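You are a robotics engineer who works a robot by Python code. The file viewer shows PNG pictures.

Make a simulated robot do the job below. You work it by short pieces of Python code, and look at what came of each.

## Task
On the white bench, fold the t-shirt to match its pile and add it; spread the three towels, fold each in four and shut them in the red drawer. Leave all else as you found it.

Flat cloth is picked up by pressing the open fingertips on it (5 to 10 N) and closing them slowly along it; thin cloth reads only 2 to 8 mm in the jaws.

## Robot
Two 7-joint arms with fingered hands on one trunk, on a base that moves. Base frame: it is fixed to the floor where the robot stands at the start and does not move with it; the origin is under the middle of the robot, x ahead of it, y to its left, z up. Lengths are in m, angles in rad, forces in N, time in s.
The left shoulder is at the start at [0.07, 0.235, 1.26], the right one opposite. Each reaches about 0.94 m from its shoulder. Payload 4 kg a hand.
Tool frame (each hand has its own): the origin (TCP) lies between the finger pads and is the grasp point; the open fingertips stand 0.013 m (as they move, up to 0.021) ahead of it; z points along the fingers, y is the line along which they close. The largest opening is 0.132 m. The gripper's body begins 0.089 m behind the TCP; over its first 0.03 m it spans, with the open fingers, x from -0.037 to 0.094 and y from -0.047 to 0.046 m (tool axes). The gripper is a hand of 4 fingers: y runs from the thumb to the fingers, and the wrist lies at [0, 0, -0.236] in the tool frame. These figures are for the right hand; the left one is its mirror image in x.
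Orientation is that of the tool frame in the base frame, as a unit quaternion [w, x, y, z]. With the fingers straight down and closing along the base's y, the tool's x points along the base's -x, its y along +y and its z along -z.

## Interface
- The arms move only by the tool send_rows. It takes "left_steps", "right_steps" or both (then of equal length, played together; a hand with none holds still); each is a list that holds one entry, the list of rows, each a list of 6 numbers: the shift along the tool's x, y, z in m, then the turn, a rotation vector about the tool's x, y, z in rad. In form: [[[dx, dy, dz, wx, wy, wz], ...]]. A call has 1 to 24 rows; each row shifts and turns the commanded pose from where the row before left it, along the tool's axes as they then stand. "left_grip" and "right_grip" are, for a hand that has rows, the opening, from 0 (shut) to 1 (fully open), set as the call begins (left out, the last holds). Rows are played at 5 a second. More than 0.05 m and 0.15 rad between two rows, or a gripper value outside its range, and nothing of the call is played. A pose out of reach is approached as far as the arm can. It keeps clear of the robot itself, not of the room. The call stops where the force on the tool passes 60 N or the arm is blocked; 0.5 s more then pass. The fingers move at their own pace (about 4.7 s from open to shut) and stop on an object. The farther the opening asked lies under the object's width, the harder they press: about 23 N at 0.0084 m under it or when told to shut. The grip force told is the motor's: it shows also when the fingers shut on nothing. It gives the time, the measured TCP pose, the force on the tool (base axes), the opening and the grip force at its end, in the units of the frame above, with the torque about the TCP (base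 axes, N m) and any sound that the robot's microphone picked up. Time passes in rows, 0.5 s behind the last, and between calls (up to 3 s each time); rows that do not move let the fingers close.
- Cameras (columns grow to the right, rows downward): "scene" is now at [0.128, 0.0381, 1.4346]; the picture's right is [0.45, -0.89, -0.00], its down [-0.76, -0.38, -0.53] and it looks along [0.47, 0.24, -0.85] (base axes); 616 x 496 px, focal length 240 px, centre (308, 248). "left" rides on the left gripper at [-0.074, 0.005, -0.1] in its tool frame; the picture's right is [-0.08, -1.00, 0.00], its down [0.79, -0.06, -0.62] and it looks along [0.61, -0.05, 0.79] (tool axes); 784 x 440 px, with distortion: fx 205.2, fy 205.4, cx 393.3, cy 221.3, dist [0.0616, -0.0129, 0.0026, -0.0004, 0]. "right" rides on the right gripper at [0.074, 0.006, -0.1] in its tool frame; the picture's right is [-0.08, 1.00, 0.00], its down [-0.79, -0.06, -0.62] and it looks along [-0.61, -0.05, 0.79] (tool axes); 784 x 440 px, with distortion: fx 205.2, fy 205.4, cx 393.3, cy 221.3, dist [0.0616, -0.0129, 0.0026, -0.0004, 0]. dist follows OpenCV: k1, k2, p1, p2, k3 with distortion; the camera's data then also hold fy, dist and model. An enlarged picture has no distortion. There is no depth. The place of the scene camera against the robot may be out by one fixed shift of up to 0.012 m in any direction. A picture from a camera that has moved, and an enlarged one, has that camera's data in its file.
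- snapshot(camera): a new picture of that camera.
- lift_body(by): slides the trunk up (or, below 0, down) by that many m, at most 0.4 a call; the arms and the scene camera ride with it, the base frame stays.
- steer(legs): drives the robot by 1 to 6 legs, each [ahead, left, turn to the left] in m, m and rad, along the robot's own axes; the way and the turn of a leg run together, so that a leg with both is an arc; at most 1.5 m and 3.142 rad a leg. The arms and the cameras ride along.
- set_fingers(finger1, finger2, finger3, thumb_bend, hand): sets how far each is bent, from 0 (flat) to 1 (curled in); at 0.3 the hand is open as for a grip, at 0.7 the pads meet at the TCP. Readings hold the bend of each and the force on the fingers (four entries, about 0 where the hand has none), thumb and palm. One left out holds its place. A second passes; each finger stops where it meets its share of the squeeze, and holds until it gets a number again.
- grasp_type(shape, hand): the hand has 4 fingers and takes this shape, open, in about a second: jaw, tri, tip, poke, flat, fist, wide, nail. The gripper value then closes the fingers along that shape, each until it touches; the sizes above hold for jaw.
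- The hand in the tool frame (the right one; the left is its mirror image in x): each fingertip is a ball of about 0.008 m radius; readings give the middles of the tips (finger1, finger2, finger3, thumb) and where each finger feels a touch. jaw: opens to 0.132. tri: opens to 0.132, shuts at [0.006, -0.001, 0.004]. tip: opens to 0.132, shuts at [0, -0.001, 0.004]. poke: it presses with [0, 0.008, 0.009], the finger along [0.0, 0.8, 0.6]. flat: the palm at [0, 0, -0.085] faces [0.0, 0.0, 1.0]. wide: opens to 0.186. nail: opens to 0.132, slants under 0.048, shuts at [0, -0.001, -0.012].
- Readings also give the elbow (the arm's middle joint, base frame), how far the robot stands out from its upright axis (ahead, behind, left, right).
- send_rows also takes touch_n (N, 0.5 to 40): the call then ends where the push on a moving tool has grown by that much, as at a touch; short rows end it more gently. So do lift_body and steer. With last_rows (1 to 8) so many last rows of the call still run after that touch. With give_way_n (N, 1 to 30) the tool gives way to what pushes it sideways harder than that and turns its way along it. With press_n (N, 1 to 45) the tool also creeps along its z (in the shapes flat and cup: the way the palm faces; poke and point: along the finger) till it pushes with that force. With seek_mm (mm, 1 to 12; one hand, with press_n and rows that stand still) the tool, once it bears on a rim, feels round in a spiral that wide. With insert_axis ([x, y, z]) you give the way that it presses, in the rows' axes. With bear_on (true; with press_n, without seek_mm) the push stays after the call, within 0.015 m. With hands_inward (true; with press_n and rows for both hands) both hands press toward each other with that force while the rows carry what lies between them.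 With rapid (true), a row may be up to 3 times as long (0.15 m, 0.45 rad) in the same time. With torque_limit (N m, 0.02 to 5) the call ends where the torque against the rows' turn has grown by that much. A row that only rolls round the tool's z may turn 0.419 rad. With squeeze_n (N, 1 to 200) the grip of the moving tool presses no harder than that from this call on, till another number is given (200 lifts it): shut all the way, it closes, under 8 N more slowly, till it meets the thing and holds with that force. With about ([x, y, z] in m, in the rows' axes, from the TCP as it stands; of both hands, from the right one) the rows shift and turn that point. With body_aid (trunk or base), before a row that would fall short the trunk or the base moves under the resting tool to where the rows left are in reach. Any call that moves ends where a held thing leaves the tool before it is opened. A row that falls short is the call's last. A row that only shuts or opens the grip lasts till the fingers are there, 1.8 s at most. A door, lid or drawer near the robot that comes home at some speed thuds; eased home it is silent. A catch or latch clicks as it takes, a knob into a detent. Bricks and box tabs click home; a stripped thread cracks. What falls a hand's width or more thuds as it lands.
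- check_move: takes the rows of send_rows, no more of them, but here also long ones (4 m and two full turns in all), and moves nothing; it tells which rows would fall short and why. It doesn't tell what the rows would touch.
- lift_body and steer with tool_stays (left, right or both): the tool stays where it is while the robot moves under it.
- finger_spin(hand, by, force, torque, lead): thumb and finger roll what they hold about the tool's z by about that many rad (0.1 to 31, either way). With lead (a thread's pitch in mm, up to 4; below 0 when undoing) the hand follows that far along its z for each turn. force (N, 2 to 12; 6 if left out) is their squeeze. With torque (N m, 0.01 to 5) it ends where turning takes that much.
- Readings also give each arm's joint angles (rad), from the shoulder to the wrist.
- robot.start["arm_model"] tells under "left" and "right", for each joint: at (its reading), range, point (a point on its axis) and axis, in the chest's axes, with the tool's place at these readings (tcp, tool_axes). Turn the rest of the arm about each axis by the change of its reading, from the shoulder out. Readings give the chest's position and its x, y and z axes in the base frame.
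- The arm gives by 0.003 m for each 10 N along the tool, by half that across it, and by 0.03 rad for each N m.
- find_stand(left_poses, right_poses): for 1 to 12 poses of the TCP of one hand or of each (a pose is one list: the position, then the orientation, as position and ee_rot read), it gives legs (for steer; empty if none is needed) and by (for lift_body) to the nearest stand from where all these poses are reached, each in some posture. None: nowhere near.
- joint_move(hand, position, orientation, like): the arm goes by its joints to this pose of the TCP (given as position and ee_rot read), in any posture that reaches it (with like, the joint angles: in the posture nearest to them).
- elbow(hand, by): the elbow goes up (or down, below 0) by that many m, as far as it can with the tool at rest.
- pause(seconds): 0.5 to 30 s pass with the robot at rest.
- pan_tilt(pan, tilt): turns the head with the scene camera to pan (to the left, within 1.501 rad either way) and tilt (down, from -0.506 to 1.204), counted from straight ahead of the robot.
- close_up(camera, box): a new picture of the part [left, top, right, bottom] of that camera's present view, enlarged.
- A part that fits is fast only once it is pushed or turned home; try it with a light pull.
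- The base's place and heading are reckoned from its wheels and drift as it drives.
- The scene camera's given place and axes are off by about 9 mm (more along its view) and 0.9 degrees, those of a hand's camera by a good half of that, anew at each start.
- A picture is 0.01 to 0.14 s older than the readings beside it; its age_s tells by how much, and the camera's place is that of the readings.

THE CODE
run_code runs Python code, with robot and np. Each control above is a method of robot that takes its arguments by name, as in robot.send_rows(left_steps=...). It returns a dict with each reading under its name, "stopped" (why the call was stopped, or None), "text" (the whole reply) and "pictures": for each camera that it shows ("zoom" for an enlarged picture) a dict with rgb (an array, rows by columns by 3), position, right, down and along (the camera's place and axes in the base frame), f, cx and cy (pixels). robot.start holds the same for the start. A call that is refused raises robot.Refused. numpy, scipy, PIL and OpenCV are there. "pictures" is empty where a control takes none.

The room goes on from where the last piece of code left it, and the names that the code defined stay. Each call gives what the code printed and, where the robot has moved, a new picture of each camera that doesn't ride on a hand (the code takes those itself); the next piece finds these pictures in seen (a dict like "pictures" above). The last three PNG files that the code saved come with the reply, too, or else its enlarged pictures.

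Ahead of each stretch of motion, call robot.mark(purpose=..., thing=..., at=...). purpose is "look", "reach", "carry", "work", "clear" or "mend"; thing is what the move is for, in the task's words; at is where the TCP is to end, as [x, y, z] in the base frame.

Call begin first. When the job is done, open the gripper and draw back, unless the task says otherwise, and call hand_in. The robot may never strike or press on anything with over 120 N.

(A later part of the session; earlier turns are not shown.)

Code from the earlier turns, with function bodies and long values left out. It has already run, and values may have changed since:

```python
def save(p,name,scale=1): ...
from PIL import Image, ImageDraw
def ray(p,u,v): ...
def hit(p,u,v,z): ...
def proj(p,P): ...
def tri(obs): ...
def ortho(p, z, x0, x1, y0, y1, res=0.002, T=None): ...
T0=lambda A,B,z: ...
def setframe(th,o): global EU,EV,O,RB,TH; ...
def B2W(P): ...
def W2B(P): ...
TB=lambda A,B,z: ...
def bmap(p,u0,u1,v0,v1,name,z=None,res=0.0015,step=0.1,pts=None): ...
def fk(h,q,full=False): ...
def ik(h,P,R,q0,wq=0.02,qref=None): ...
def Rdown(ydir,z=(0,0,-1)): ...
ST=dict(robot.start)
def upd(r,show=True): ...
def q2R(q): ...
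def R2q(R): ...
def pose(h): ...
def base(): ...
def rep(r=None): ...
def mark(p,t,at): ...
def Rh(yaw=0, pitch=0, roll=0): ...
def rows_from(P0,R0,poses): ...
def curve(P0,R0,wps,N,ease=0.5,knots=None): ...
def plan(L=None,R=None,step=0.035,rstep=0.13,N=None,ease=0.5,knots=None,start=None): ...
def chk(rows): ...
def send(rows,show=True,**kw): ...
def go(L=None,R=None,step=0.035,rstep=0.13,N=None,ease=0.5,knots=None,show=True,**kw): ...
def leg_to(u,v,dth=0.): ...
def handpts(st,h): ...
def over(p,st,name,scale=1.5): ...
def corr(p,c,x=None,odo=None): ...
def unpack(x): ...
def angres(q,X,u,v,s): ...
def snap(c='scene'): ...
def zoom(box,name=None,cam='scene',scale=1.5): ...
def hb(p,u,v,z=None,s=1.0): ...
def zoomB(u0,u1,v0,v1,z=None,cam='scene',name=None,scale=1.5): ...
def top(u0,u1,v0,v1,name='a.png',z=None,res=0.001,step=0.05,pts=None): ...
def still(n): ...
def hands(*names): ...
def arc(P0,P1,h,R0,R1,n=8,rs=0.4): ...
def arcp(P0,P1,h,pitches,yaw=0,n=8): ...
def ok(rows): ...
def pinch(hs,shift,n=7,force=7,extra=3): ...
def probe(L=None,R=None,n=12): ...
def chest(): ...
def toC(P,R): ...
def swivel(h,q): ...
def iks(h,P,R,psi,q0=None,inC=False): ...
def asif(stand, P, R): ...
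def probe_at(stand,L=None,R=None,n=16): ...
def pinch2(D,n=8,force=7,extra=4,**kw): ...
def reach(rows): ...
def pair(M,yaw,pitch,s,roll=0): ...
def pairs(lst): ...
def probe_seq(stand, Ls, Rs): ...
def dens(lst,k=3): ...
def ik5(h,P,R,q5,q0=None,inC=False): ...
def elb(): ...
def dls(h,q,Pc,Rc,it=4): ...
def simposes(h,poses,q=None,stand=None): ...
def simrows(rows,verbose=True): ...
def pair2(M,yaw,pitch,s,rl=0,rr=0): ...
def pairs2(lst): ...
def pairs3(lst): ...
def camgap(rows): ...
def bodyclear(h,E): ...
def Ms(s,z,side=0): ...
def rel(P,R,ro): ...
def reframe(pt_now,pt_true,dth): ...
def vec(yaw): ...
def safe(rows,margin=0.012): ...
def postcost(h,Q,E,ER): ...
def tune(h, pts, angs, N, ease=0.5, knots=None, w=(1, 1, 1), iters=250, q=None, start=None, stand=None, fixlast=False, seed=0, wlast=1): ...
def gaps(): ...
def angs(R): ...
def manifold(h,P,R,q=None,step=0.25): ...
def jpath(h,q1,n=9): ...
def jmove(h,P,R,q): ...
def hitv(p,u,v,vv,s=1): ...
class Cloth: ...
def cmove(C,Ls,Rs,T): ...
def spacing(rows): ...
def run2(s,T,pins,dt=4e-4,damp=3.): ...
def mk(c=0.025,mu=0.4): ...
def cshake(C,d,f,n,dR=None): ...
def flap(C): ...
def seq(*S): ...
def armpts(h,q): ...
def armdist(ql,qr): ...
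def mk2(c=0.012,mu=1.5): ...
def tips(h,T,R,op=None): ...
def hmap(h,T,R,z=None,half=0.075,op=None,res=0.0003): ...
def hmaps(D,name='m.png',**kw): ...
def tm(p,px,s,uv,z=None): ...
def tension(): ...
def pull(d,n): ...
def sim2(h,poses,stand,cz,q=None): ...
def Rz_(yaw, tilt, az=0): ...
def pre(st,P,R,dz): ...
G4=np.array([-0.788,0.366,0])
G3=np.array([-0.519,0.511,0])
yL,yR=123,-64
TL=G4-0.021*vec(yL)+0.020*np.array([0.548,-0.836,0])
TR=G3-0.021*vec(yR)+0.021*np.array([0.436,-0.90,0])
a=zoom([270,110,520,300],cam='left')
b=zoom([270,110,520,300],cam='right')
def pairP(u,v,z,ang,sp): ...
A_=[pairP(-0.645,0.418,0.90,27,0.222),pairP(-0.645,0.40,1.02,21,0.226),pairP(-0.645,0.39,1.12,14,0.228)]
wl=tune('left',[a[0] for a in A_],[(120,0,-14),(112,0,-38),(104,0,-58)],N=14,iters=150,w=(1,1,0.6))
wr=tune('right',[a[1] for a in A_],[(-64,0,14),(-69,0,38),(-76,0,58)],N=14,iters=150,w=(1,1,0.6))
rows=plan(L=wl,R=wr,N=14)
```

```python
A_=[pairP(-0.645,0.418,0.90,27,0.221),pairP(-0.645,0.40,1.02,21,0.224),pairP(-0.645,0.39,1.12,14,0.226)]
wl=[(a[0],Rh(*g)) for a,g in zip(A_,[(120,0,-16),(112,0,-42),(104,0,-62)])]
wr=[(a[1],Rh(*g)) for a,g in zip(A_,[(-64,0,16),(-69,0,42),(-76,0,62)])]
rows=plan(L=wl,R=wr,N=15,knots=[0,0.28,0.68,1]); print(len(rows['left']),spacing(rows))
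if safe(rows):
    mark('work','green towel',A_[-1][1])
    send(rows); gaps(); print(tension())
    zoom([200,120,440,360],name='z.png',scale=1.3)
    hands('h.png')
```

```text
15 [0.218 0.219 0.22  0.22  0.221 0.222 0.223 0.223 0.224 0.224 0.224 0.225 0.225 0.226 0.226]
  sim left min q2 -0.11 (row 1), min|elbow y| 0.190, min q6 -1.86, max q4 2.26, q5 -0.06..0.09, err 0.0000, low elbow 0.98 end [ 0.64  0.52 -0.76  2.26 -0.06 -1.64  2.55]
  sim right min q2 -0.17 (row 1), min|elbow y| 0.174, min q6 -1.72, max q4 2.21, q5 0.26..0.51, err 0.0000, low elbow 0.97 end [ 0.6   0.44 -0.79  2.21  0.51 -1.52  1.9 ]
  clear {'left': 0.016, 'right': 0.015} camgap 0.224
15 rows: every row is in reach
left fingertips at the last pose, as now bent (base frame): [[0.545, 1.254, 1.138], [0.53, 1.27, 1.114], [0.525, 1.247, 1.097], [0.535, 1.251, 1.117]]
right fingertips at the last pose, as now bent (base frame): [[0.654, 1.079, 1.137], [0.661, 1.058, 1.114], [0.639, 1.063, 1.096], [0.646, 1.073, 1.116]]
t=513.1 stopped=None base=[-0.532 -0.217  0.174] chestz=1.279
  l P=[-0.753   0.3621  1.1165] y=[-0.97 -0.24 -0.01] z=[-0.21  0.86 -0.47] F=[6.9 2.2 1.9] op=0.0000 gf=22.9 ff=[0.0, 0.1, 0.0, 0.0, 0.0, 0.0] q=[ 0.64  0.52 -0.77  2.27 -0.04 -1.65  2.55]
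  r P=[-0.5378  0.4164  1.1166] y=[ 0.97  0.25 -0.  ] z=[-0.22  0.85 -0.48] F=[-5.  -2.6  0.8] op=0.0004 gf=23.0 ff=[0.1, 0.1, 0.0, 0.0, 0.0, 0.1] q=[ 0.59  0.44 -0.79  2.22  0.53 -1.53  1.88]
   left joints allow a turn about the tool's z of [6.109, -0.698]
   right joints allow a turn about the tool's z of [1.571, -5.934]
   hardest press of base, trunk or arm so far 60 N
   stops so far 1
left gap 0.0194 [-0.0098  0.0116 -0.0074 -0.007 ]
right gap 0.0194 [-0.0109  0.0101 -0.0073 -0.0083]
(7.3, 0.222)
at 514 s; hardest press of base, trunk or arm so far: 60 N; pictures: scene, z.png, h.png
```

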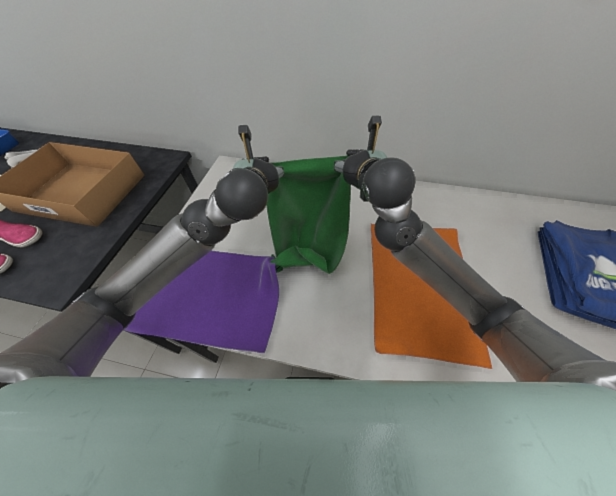

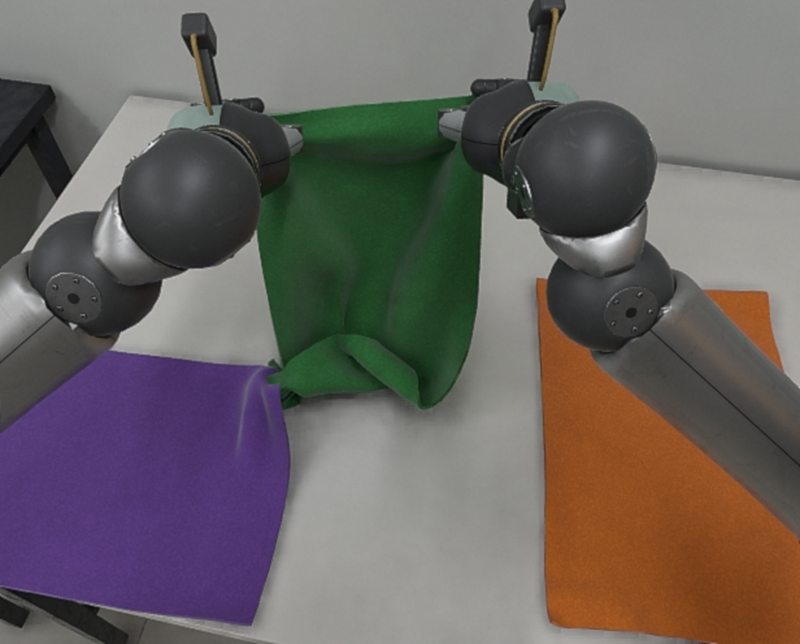

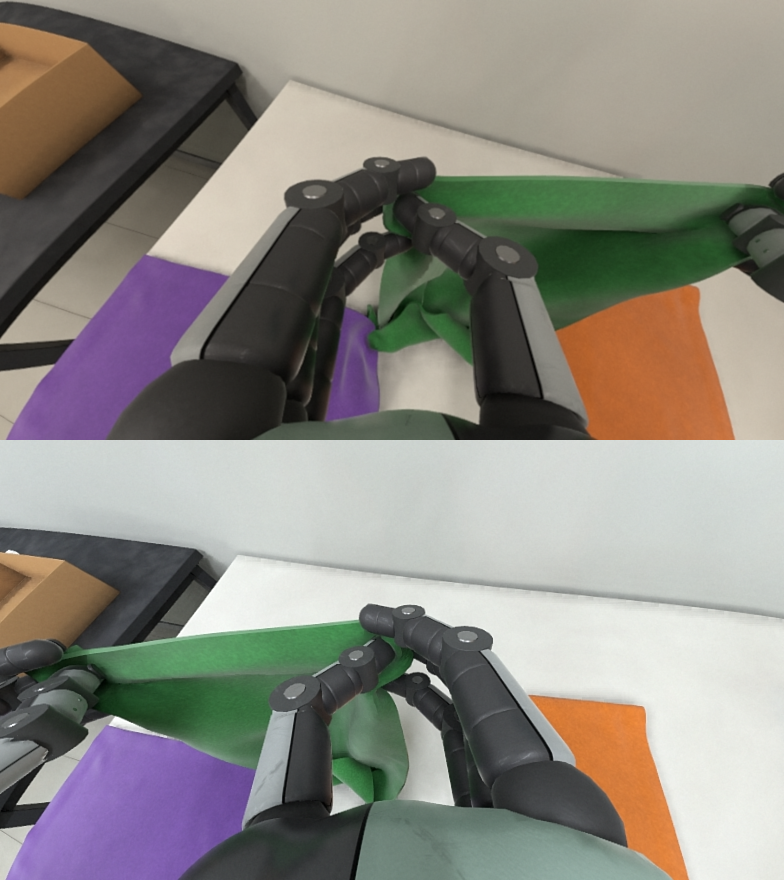

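```python
mark('work','green towel',[-0.54,0.31,1.12])
r=upd(robot.steer(legs=[leg_to(-0.645,-0.31,0)]))
p=top(-1.25,-0.3,-0.05,0.6,'t.png')
zoom([200,120,440,360],name='z.png',scale=1.3)
PL,RL=pose('left');PR,RR=pose('right'); M=(PL+PR)/2; print(M,angs(RL),angs(RR))
```

```text
t=515.6 stopped=None base=[-0.646 -0.31   0.008] chestz=1.279
  l P=[-0.7688  0.2962  1.1167] y=[-1.   -0.07 -0.01] z=[-0.06  0.88 -0.47] F=[7.2 1.  1.6] op=0.0000 gf=22.8 ff=[0.0, 0.0, 0.1, 0.1, 0.0, 0.0] q=[ 0.64  0.52 -0.77  2.27 -0.04 -1.65  2.55]
  r P=[-0.5473  0.3139  1.1165] y=[ 1.    0.09 -0.  ] z=[-0.08  0.88 -0.48] F=[-5.4 -1.6  0.9] op=0.0003 gf=22.9 ff=[0.0, 0.0, 0.1, 0.0, 0.0, 0.0] q=[ 0.59  0.44 -0.79  2.22  0.53 -1.52  1.88]
   hardest press of base, trunk or arm so far 60 N
   stops so far 1
[-0.658   0.3051  1.1166] [ 94.014   -0.3725 -61.6766] [-85.0771  -0.0534  61.5575]
at 516 s; hardest press of base, trunk or arm so far: 60 N; pictures: scene, t.png, z.png
```

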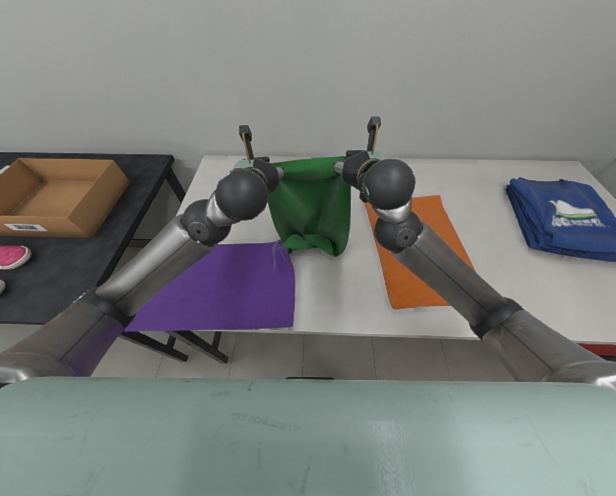

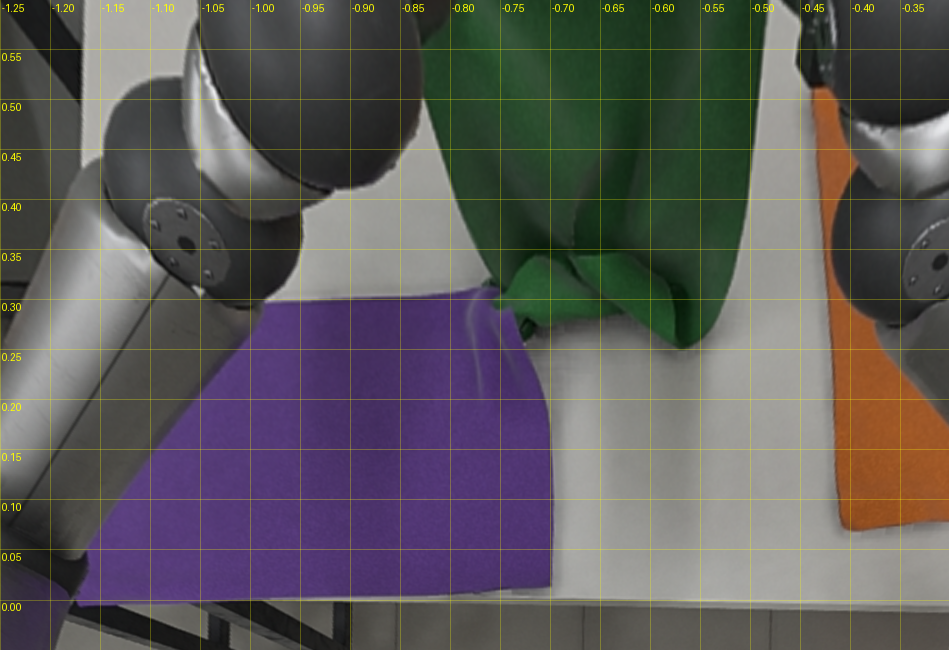

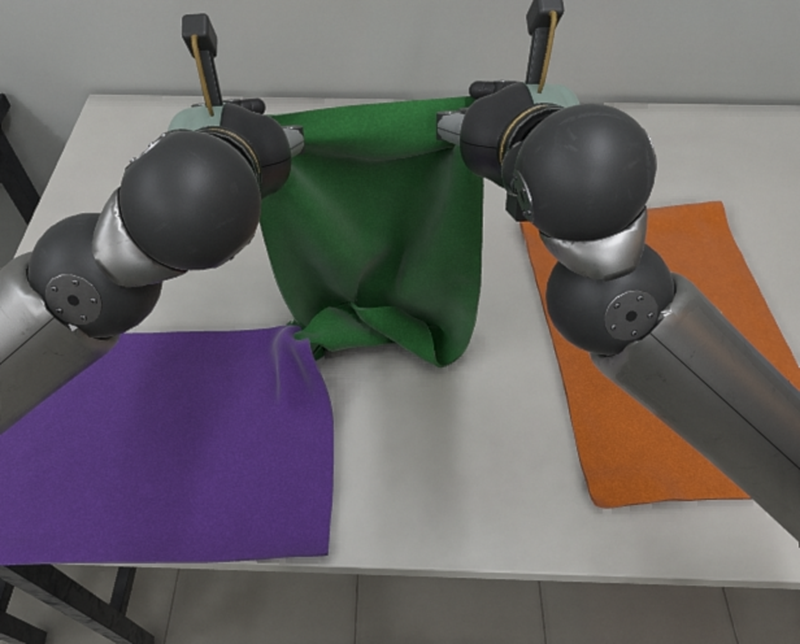

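```python
B_=[pairP(-0.648,0.308,1.20,2,0.222),pairP(-0.64,0.31,1.285,0,0.221)]
wl=[(a[0],Rh(*g)) for a,g in zip(B_,[(92,0,-74),(90,0,-86)])]
wr=[(a[1],Rh(*g)) for a,g in zip(B_,[(-88,0,74),(-90,0,86)])]
rows=plan(L=wl,R=wr,N=9,knots=[0,0.5,1]); print(len(rows['left']),spacing(rows))
if safe(rows):
    mark('work','green towel',B_[-1][1])
    send(rows); print(tension())
    zoom([200,120,440,360],name='z.png',scale=1.3)
    hands('h.png')
```

```text
9 [0.222 0.222 0.222 0.222 0.222 0.222 0.221 0.221 0.221]
  sim left min q2 0.53 (row 1), min|elbow y| 0.391, min q6 -1.63, max q4 2.31, q5 -0.21..-0.05, err 0.0000, low elbow 1.05 end [ 1.13  0.68 -1.01  2.31 -0.21 -1.54  2.93]
  sim right min q2 0.46 (row 1), min|elbow y| 0.370, min q6 -1.53, max q4 2.33, q5 0.35..0.53, err 0.0000, low elbow 1.03 end [ 1.31  0.79 -1.32  2.33  0.35 -1.53  2.61]
  clear {'left': 0.039, 'right': 0.039} camgap 0.221
9 rows: every row is in reach
left fingertips at the last pose, as now bent (base frame): [[0.486, 1.226, 1.308], [0.486, 1.248, 1.285], [0.483, 1.228, 1.262], [0.486, 1.229, 1.285]]
right fingertips at the last pose, as now bent (base frame): [[0.546, 1.036, 1.308], [0.559, 1.017, 1.285], [0.545, 1.031, 1.262], [0.547, 1.034, 1.285]]
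t=518.7 stopped=None base=[-0.646 -0.31   0.008] chestz=1.279
  l P=[-0.7489  0.3093  1.284 ] y=[-1.  0. -0.] z=[ 0.    1.   -0.07] F=[3.  0.3 1.8] op=0.0000 gf=22.7 ff=[0.1, 0.1, 0.0, 0.0, 0.1, 0.1] q=[ 1.13  0.68 -1.01  2.32 -0.19 -1.55  2.92]
  r P=[-0.5301  0.3084  1.2839] y=[1. 0. 0.] z=[-0.    1.   -0.07] F=[-1.6 -1.5  1.1] op=0.0001 gf=22.8 ff=[0.0, 0.1, 0.0, 0.1, 0.0, 0.0] q=[ 1.32  0.79 -1.33  2.35  0.32 -1.54  2.65]
   left joints allow a turn about the tool's z of [6.283, -0.698]
   right joints allow a turn about the tool's z of [0.698, -6.283]
   hardest press of base, trunk or arm so far 60 N
   stops so far 1
(3.1, 0.2188)
at 519 s; hardest press of base, trunk or arm so far: 60 N; pictures: scene, z.png, h.png
```

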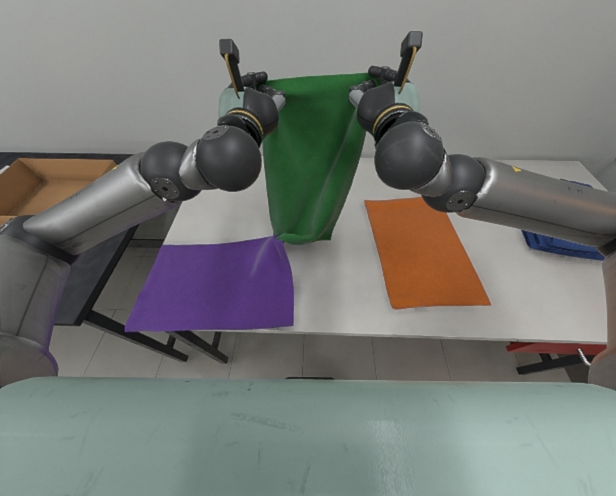

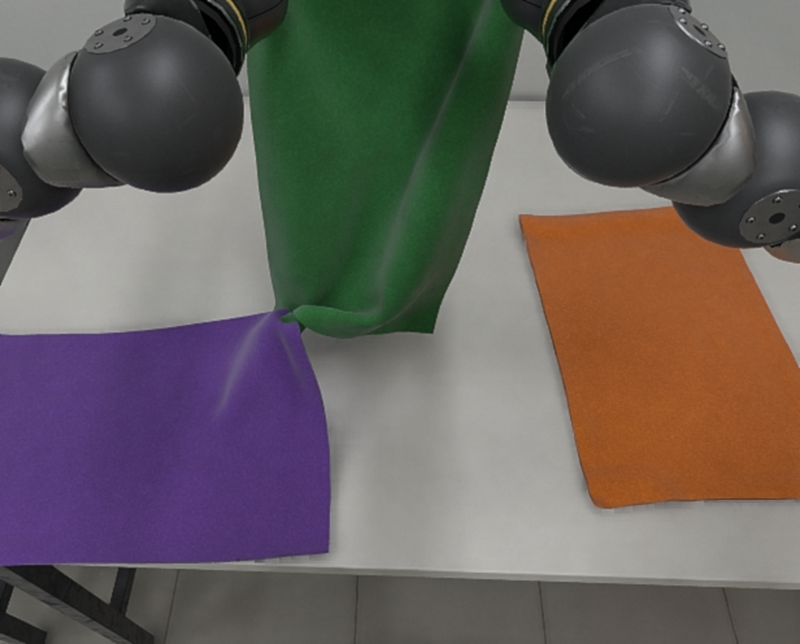

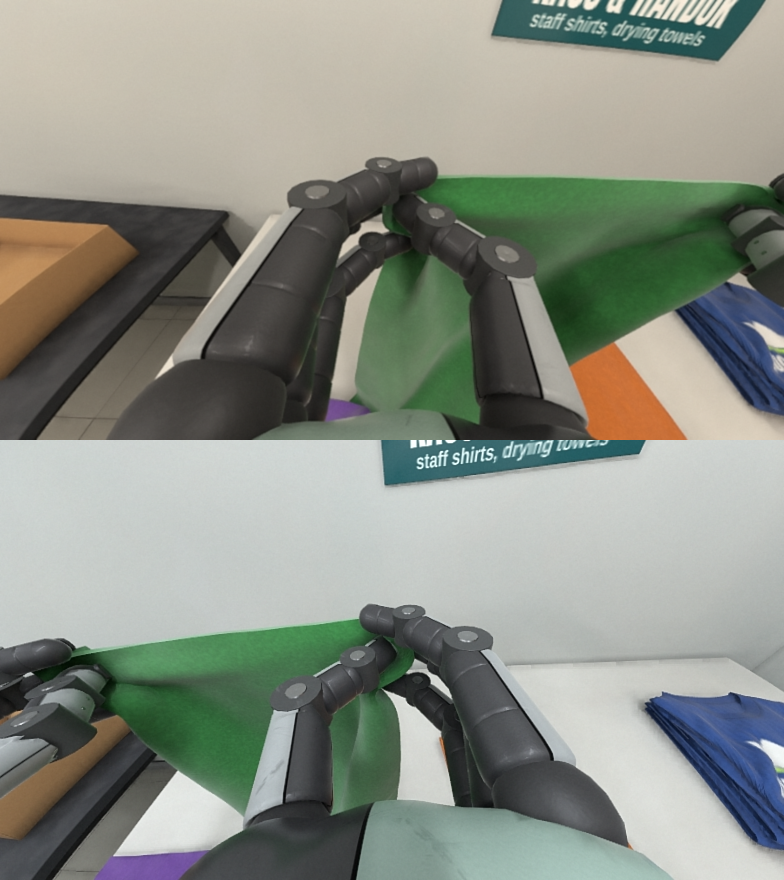

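```python
pz=zoom([255,205,355,270],name='z.png',scale=2)
top(-1.25,-0.3,-0.05,0.6,'t.png')
for vv in(0.28,0.31,0.34): print(vv,hitv(snap('scene'),330,239,vv) )
```

```text
0.28 [-0.5875  0.28    0.8572]
0.31 [-0.5836  0.31    0.8168]
0.34 [-0.5796  0.34    0.7765]
at 521 s; hardest press of base, trunk or arm so far: 60 N; pictures: z.png, t.png
```

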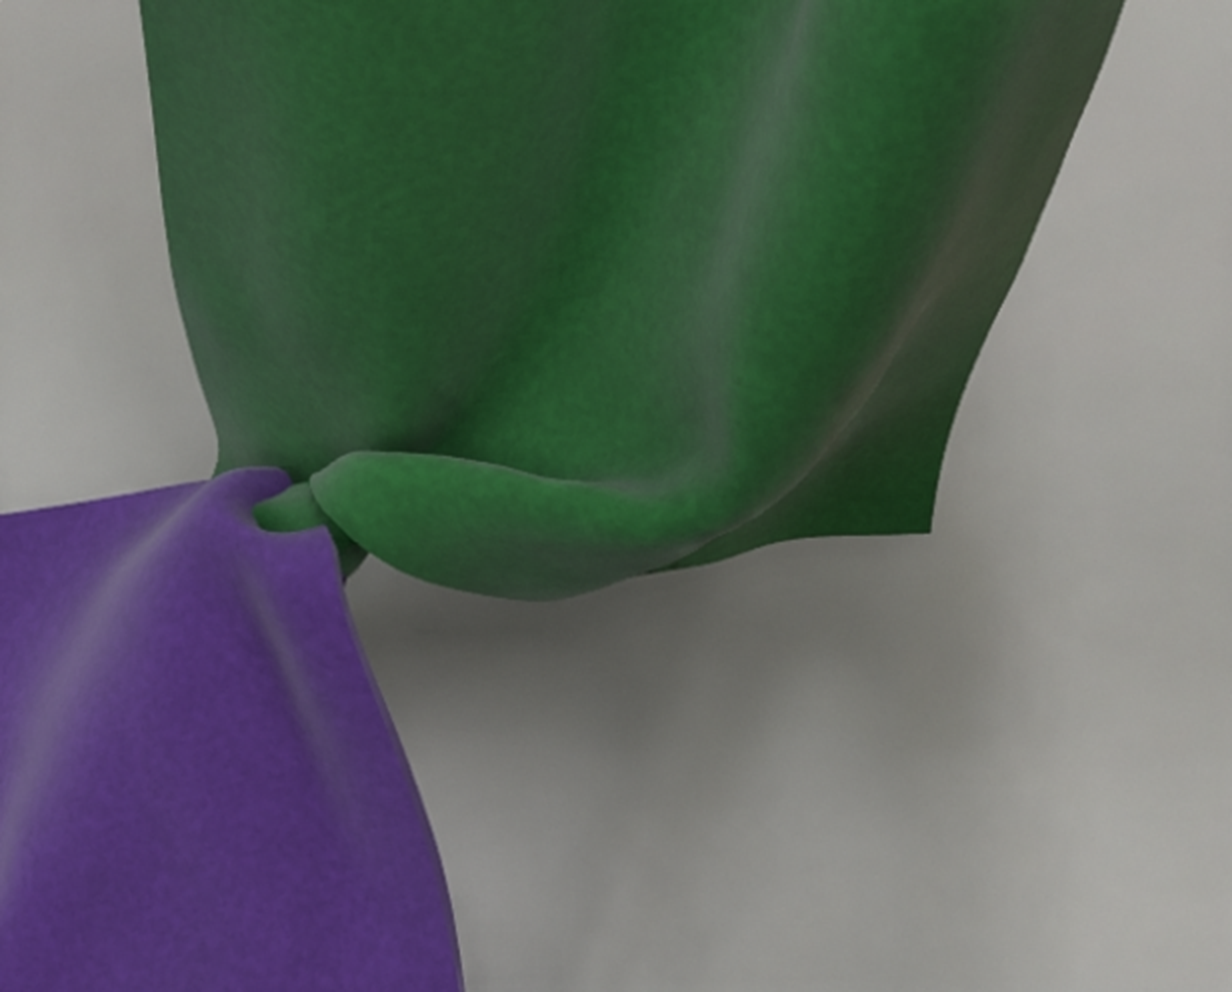

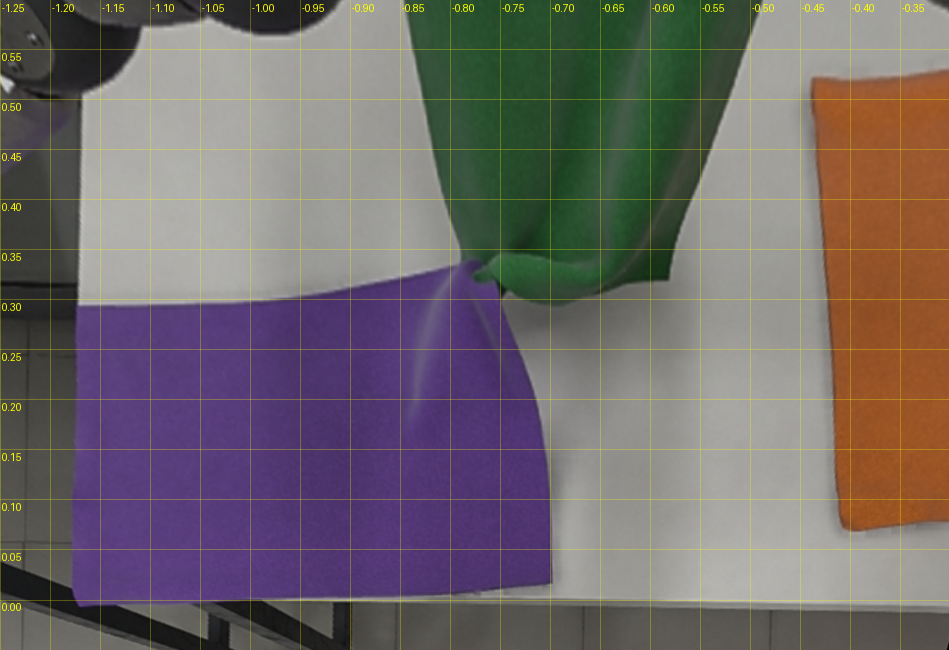

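```python
B_=[pairP(-0.605,0.315,1.335,0,0.221)]
wl=[(B_[0][0],Rh(90,0,-92))]; wr=[(B_[0][1],Rh(-90,0,92))]
rows=plan(L=wl,R=wr,N=5)
if safe(rows):
    mark('work','green towel',B_[-1][1])
    send(rows); print(tension())
    pz=zoom([245,180,375,270],name='z.png',scale=1.6)
    top(-1.25,-0.3,-0.05,0.6,'t.png')
```

```text
sim left min q2 0.63 (row 5), min|elbow y| 0.415, min q6 -1.58, max q4 2.30, q5 -0.22..-0.14, err 0.0000, low elbow 1.18 end [ 1.39  0.63 -1.22  2.24 -0.14 -1.58  3.  ]
  sim right min q2 0.80 (row 1), min|elbow y| 0.465, min q6 -1.52, max q4 2.34, q5 0.33..0.39, err 0.0000, low elbow 1.21 end [ 1.23  0.85 -1.16  2.34  0.39 -1.43  2.49]
  clear {'left': 0.039, 'right': 0.039} camgap 0.219
5 rows: every row is in reach
left fingertips at the last pose, as now bent (base frame): [[0.5, 1.194, 1.359], [0.501, 1.218, 1.337], [0.501, 1.199, 1.313], [0.501, 1.199, 1.336]]
right fingertips at the last pose, as now bent (base frame): [[0.56, 1.002, 1.359], [0.575, 0.984, 1.336], [0.564, 1.0, 1.313], [0.564, 1.002, 1.336]]
t=522.4 stopped=None base=[-0.646 -0.31   0.008] chestz=1.279
  l P=[-0.7143  0.3149  1.3353] y=[-1.  0.  0.] z=[0.   1.   0.04] F=[4.7 0.3 1.6] op=0.0000 gf=23.0 ff=[0.0, 0.0, 0.0, 0.0, 0.0, 0.0] q=[ 1.46  0.64 -1.32  2.25  0.03 -1.59  2.92]
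  r P=[-0.4954  0.3145  1.3348] y=[ 1.  0. -0.] z=[-0.    1.    0.04] F=[-3.4 -1.4  0.8] op=0.0000 gf=22.3 ff=[0.0, 0.0, 0.0, 0.0, 0.1, 0.0] q=[ 1.23  0.86 -1.15  2.36  0.38 -1.43  2.49]
   left joints allow a turn about the tool's z of [6.283, -0.698]
   right joints allow a turn about the tool's z of [1.047, -6.283]
   hardest press of base, trunk or arm so far 60 N
   stops so far 1
(4.7, 0.2189)
at 523 s; hardest press of base, trunk or arm so far: 60 N; pictures: scene, z.png, t.png
```

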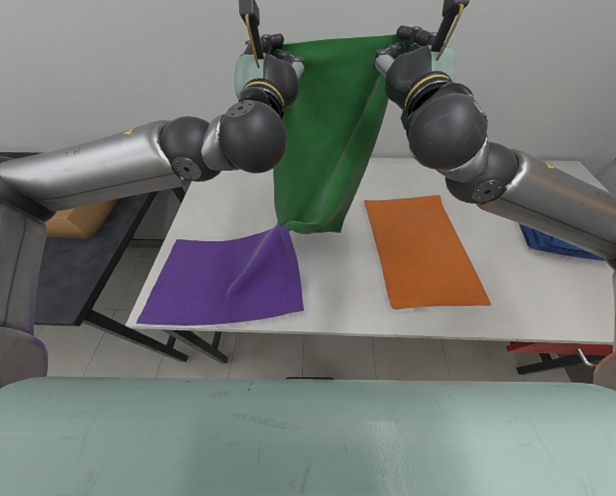

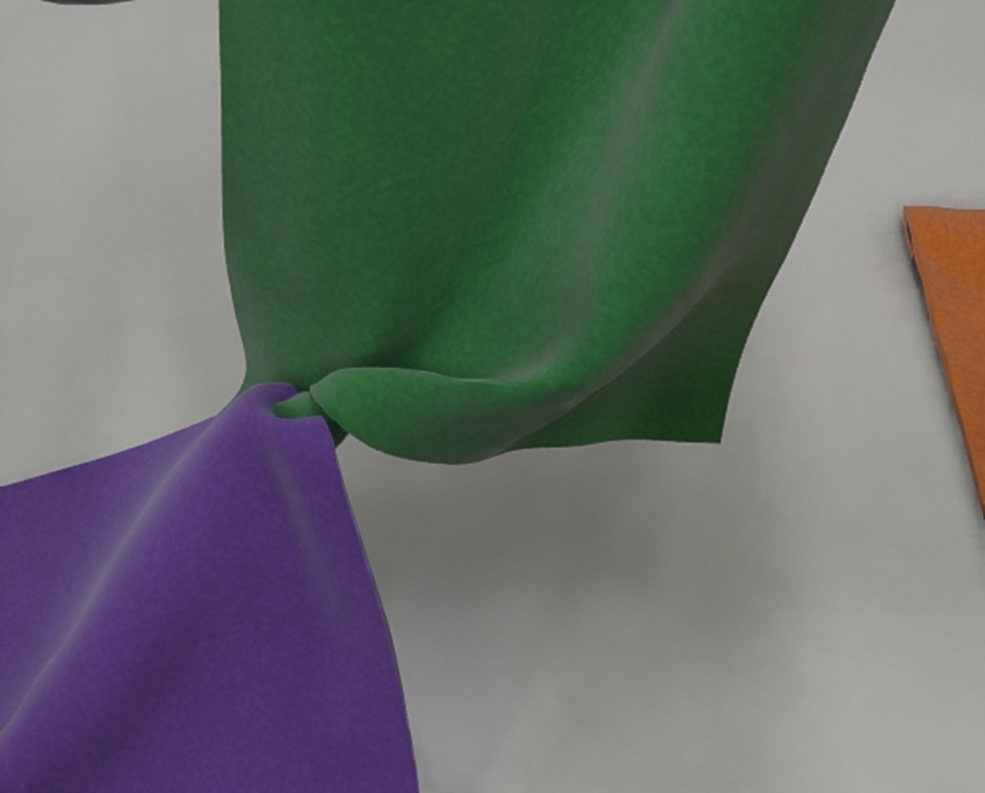

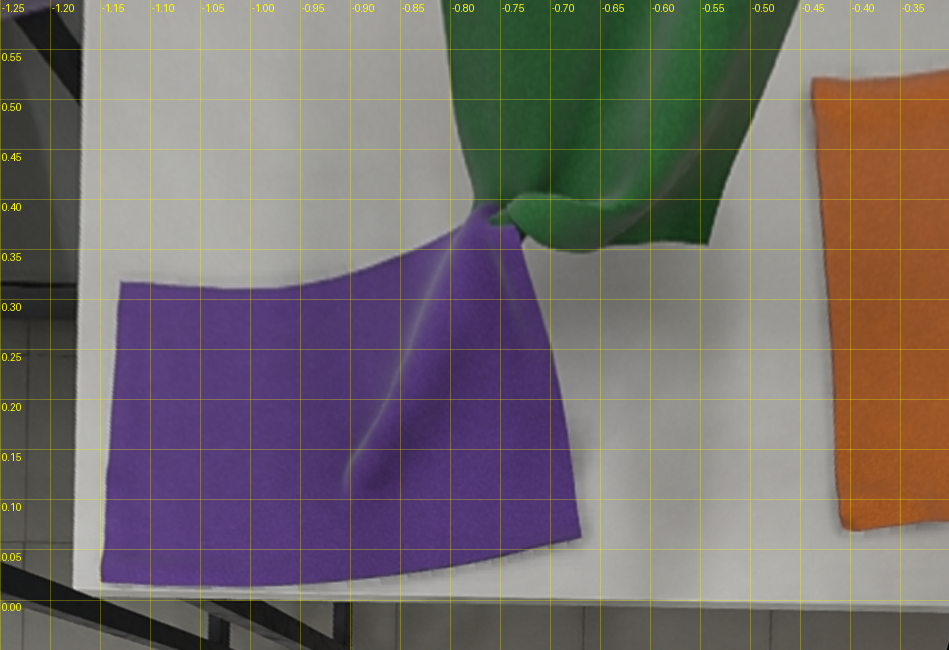

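```python
C_=[pairP(-0.588,0.308,1.275,0,0.221),pairP(-0.588,0.338,1.22,0,0.221),pairP(-0.592,0.40,1.155,0,0.221),pairP(-0.597,0.50,1.06,0,0.221)]
tl_=[88,80,72,60]
wl=[(a[0],Rh(90,0,-t)) for a,t in zip(C_,tl_)]; wr=[(a[1],Rh(-90,0,t)) for a,t in zip(C_,tl_)]
rows=plan(L=wl,R=wr,N=18,knots=[0,0.2,0.4,0.65,1],ease=0.4)
if safe(rows):
    mark('work','green towel',C_[-1][1])
    send(rows); print(tension())
    pz=zoom([225,150,405,290],name='z.png',scale=1.3)
    top(-1.25,-0.3,-0.05,0.6,'t.png')
```

```text
sim left min q2 0.23 (row 18), min|elbow y| 0.291, min q6 -1.62, max q4 2.25, q5 -0.11..0.18, err 0.0000, low elbow 1.08 end [ 0.89  0.23 -0.8   1.44 -0.11 -1.15  2.49]
  sim right min q2 0.21 (row 18), min|elbow y| 0.298, min q6 -1.42, max q4 2.39, q5 -0.07..0.41, err 0.0000, low elbow 1.02 end [ 0.67  0.21 -0.41  1.55 -0.07 -1.12  2.09]
  clear {'left': 0.039, 'right': 0.039} camgap 0.220
18 rows: every row is in reach
left fingertips at the last pose, as now bent (base frame): [[0.69, 1.249, 1.082], [0.679, 1.268, 1.058], [0.668, 1.246, 1.041], [0.679, 1.249, 1.061]]
right fingertips at the last pose, as now bent (base frame): [[0.752, 1.053, 1.082], [0.755, 1.031, 1.058], [0.732, 1.043, 1.041], [0.744, 1.049, 1.061]]
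t=528.2 stopped=None base=[-0.646 -0.31   0.008] chestz=1.280
  l P=[-0.7077  0.4993  1.0604] y=[-1. -0. -0.] z=[-0.    0.87 -0.5 ] F=[5.  0.3 1.4] op=0.0000 gf=22.8 ff=[0.0, 0.0, 0.1, 0.0, 0.0, 0.0] q=[ 0.84  0.2  -0.76  1.46  0.01 -1.17  2.34]
  r P=[-0.4866  0.5014  1.0613] y=[ 1. -0.  0.] z=[ 0.    0.87 -0.49] F=[-4.2 -0.9  1. ] op=0.0000 gf=23.0 ff=[0.0, 0.0, 0.0, 0.1, 0.1, 0.1] q=[ 0.67  0.22 -0.42  1.57 -0.06 -1.13  2.1 ]
   left joints allow a turn about the tool's z of [6.283, -1.745]
   right joints allow a turn about the tool's z of [1.745, -6.283]
   hardest press of base, trunk or arm so far 60 N
   stops so far 1
(5.0, 0.2211)
at 529 s; hardest press of base, trunk or arm so far: 60 N; pictures: scene, z.png, t.png
```

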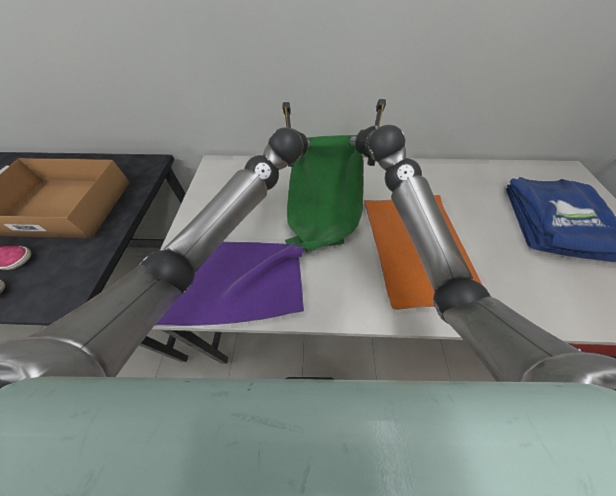

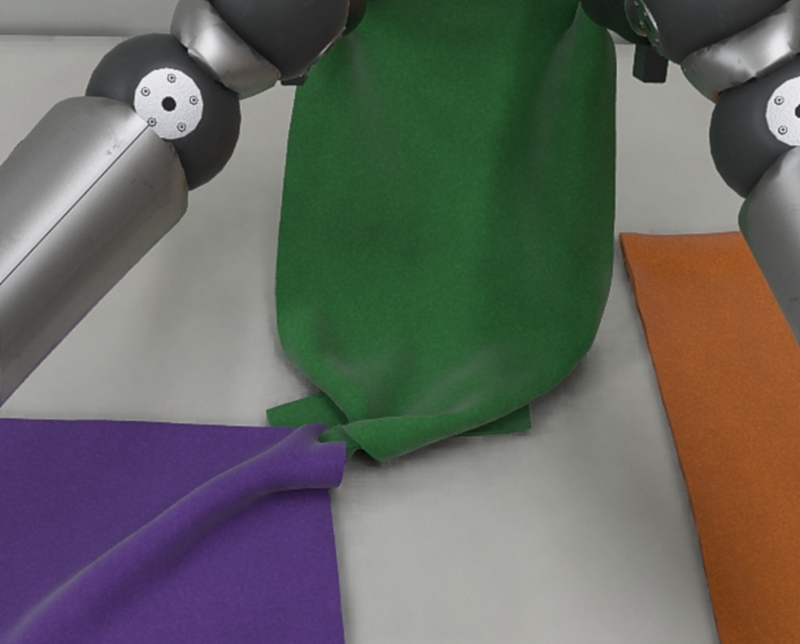

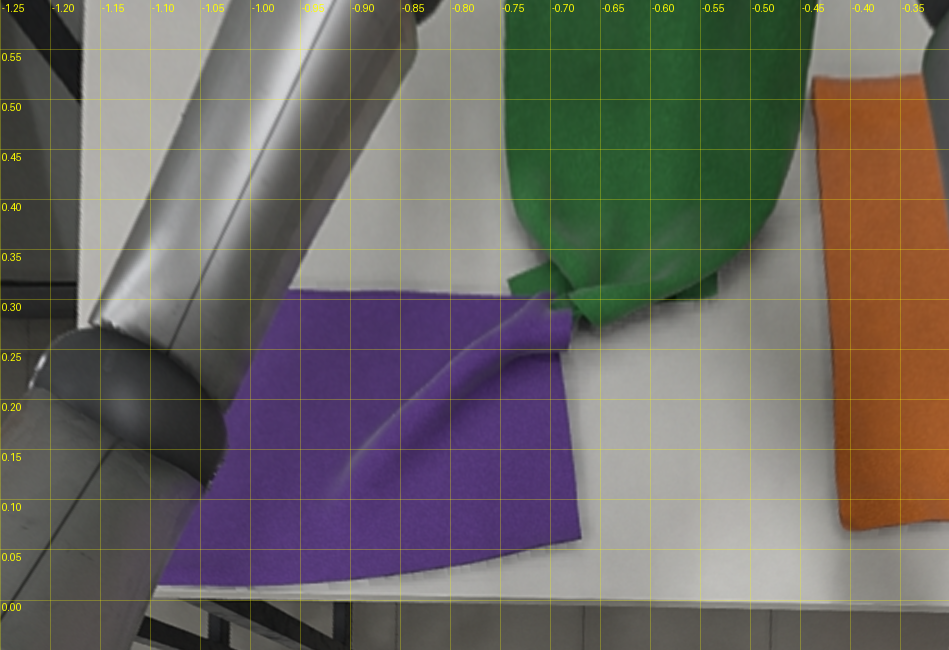

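```python
mark('work','green towel',pose('right')[0])
r=upd(robot.steer(legs=[leg_to(-0.605,-0.14,0)],tool_stays='both')); print(tension())
D_=[pairP(-0.60,0.615,0.945,0,0.221),pairP(-0.603,0.685,0.875,0,0.221),pairP(-0.605,0.728,0.838,0,0.221)]
tl_=[52,46,46]
wl=[(a[0],Rh(90,0,-t)) for a,t in zip(D_,tl_)]; wr=[(a[1],Rh(-90,0,t)) for a,t in zip(D_,tl_)]
rows=plan(L=wl,R=wr,N=15,knots=[0,0.5,0.8,1],ease=0.4)
print(safe(rows))
```

```text
t=533.0 stopped=None base=[-0.596 -0.134 -0.015] chestz=1.280
  l P=[-0.7007  0.5042  1.0606] y=[-1.    0.01 -0.  ] z=[ 0.01  0.87 -0.5 ] F=[6.5 0.1 1.8] op=0.0000 gf=23.2 ff=[0.1, 0.0, 0.0, 0.1, 0.0, 0.1] q=[ 0.62  0.54 -0.86  2.13  0.11 -1.45  2.44]
  r P=[-0.4789  0.5032  1.0614] y=[ 1.   -0.01 -0.  ] z=[ 0.01  0.87 -0.5 ] F=[-5.5 -1.1  0.6] op=0.0000 gf=23.0 ff=[0.0, 0.0, 0.0, 0.0, 0.0, 0.1] q=[ 0.58  0.53 -0.82  2.14  0.21 -1.44  2.31]
   hardest press of base, trunk or arm so far 60 N
   stops so far 1
(6.6, 0.2218)
  sim left min q2 0.02 (row 15), min|elbow y| 0.224, min q6 -1.41, max q4 2.08, q5 -0.12..0.10, err 0.0000, low elbow 1.01 end [ 0.9   0.02 -0.62  0.61 -0.09 -0.68  2.25]
  sim right min q2 -0.05 (row 15), min|elbow y| 0.202, min q6 -1.41, max q4 2.08, q5 -0.05..0.20, err 0.0000, low elbow 1.00 end [ 0.93 -0.05 -0.58  0.53 -0.04 -0.65  2.17]
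  clear {'left': 0.035, 'right': 0.028} camgap 0.221
15 rows: every row is in reach
left fingertips at the last pose, as now bent (base frame): [[0.91, 1.323, 0.856], [0.894, 1.341, 0.834], [0.879, 1.318, 0.822], [0.895, 1.322, 0.838]]
right fingertips at the last pose, as now bent (base frame): [[0.97, 1.133, 0.856], [0.967, 1.109, 0.834], [0.942, 1.12, 0.822], [0.957, 1.127, 0.838]]
True
at 533 s; hardest press of base, trunk or arm so far: 60 N; pictures: scene
```

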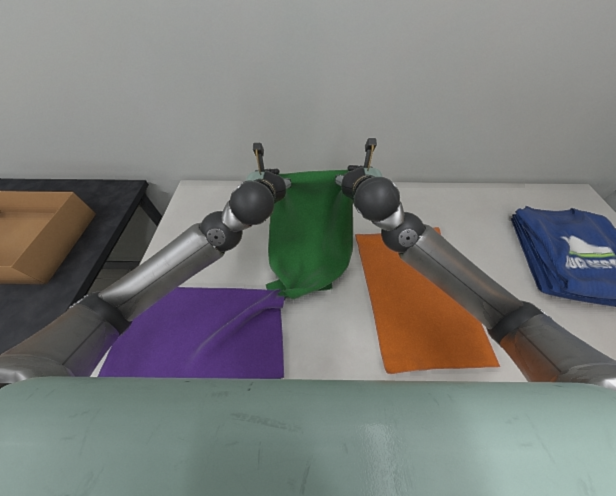

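```python
mark('work','green towel',D_[-1][1])
send(rows); print(tension())
top(-1.25,-0.3,-0.05,0.85,'t.png')
hands('h.png')
```

```text
t=536.9 stopped=None base=[-0.596 -0.134 -0.015] chestz=1.279
  l P=[-0.715   0.7293  0.8373] y=[-1.  0. -0.] z=[ 0.    0.72 -0.69] F=[1.7 0.6 1.7] op=0.0000 gf=23.1 ff=[0.0, 0.0, 0.0, 0.0, 0.0, 0.1] q=[ 0.87  0.04 -0.61  0.68 -0.08 -0.71  2.23]
  r P=[-0.4964  0.7298  0.8366] y=[ 1.  0. -0.] z=[-0.    0.72 -0.69] F=[-1.1 -0.5  0.9] op=0.0000 gf=23.1 ff=[0.1, 0.1, 0.0, 0.0, 0.0, 0.0] q=[ 0.9  -0.04 -0.56  0.59 -0.03 -0.68  2.14]
   left joints allow a turn about the tool's z of [6.283, -1.92]
   right joints allow a turn about the tool's z of [1.92, -6.283]
   hardest press of base, trunk or arm so far 60 N
   stops so far 1
(1.8, 0.2186)
at 537 s; hardest press of base, trunk or arm so far: 60 N; pictures: scene, t.png, h.png
```

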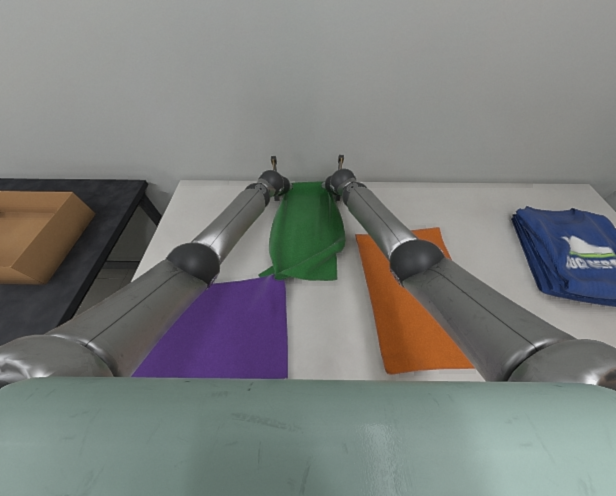

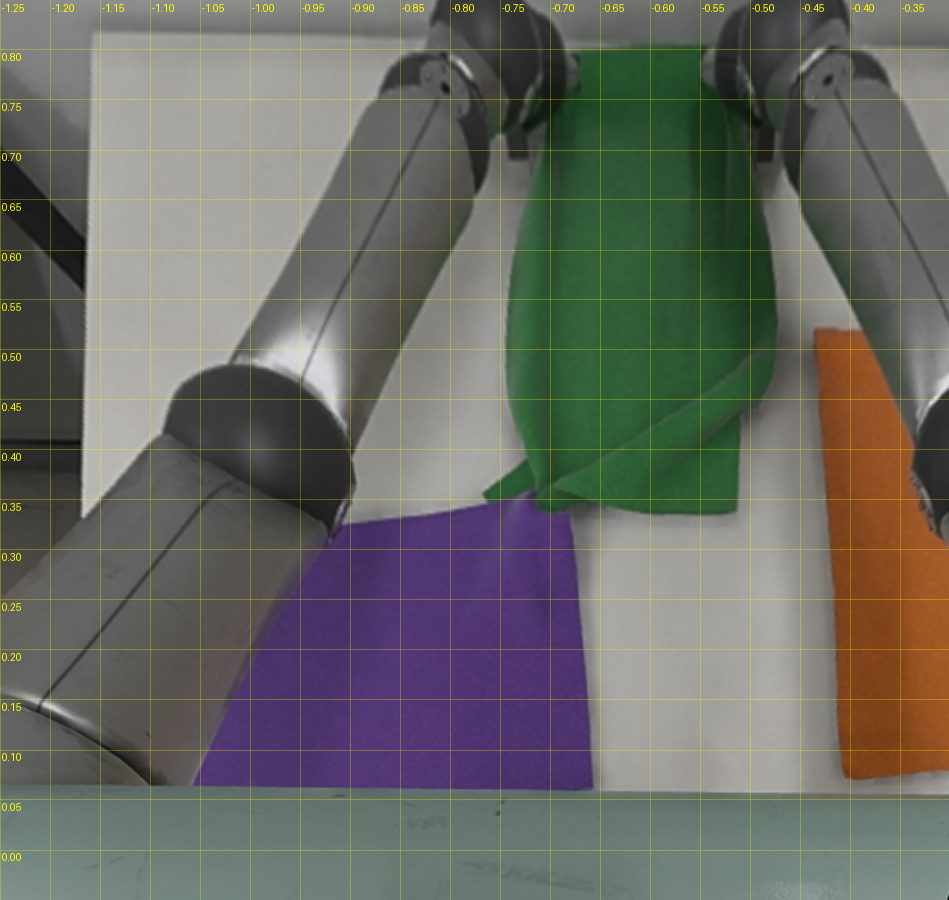

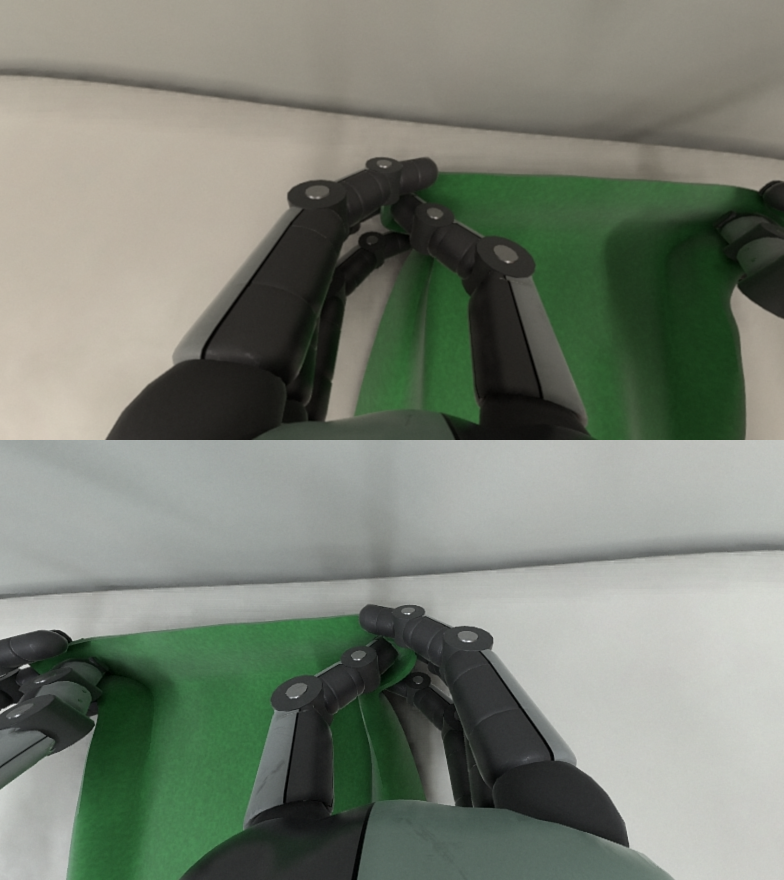

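```python
PR,RR=pose('right')
Rw=[(PR+[0.010,0,-0.003],Rh(-90,0,46)),(PR+[0.028,-0.006,0.012],Rh(-90,0,46)),(PR+[0.028,-0.05,0.07],Rh(-80,0,42)),(np.array([-0.50,0.53,0.93]),Rz_(-35,32,10)),(np.array([-0.546,0.395,0.87]),Rh(20,25))]
rows=plan(R=Rw,N=24,knots=[0,0.2,0.32,0.45,0.72,1],ease=0.2); print(len(rows['right']))
if safe(rows):
    mark('reach','green towel',Rw[-1][0])
    send(rows,right_grip=0.38)
    top(-1.0,-0.3,0.15,0.85,'t.png')
    hands('h.png')
```

```text
24
  sim right min q2 -0.40 (row 22), min|elbow y| 0.105, min q6 -1.79, max q4 1.85, q5 -1.47..-0.03, err 0.0000, low elbow 0.97 end [ 0.19 -0.4   0.12  1.85 -1.47 -1.78  0.93]
  clear {'right': -0.046} 
24 rows: every row is in reach
right fingertips at the last pose, as now bent (base frame): [[0.603, 1.078, 0.869], [0.635, 1.074, 0.871], [0.635, 1.045, 0.869], [0.619, 1.062, 0.869]]
at 537 s; hardest press of base, trunk or arm so far: 60 N; pictures: scene
```

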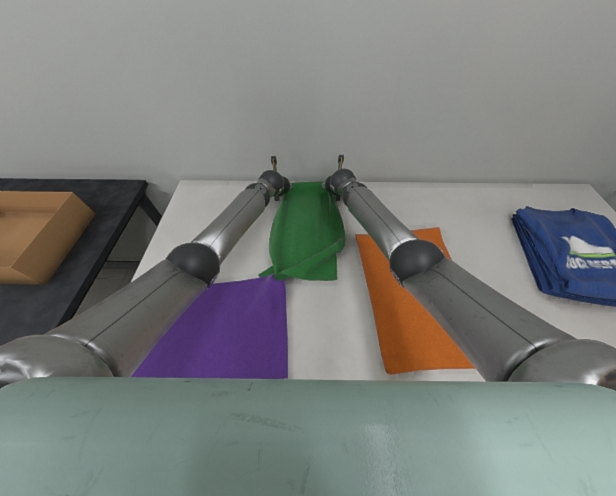

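```python
Rd=Rh(-90,-18,28)
tp=np.array(tips('right',np.zeros(3),Rd,0.05)); print(tp)
low=tp[tp[:,2].argmin()]
TA=np.array([-0.535,0.362,0.805+0.009])-low; print(TA)
Rw=[(PR+[0.010,0,-0.003],Rh(-90,0,46)),(PR+[0.028,-0.006,0.012],Rh(-90,0,46)),(PR+[0.028,-0.05,0.07],Rh(-90,-3,46)),(np.array([-0.51,0.53,0.93]),Rh(-90,-10,38)),(TA+[0,0,0.035],Rd)]
rows=plan(R=Rw,N=22,knots=[0,0.22,0.35,0.5,0.75,1],ease=0.2); print(len(rows['right']))
o=simrows(rows); print(bodyclear('right',o['right'][1]))
Q,E,ER=simposes('right',curve(TA+[0,0,0.035],Rd,[(TA,Rd),(TA+[0.045,-0.08,0],Rd)],8),o['right'][0][-1]); print(Q[-1],bodyclear('right',E),ER.max())
```

```text
[[ 0.0348  0.0198  0.0004]
 [ 0.0296  0.0026 -0.0155]
 [ 0.0277 -0.0191 -0.0215]
 [-0.0325 -0.0003  0.0099]]
[-0.5627  0.3811  0.8355]
22
  sim right min q2 -0.16 (row 22), min|elbow y| 0.173, min q6 -1.51, max q4 2.04, q5 -0.45..-0.03, err 0.0000, low elbow 0.94 end [-0.04 -0.16 -0.2   2.04 -0.45 -1.49  2.24]
0.004
[-0.3361 -0.1913 -0.0639  2.2238 -0.5623 -1.3745  2.1665] -0.0 6.42028363986886e-10
at 537 s; hardest press of base, trunk or arm so far: 60 N; pictures: none, as the robot has not moved
```

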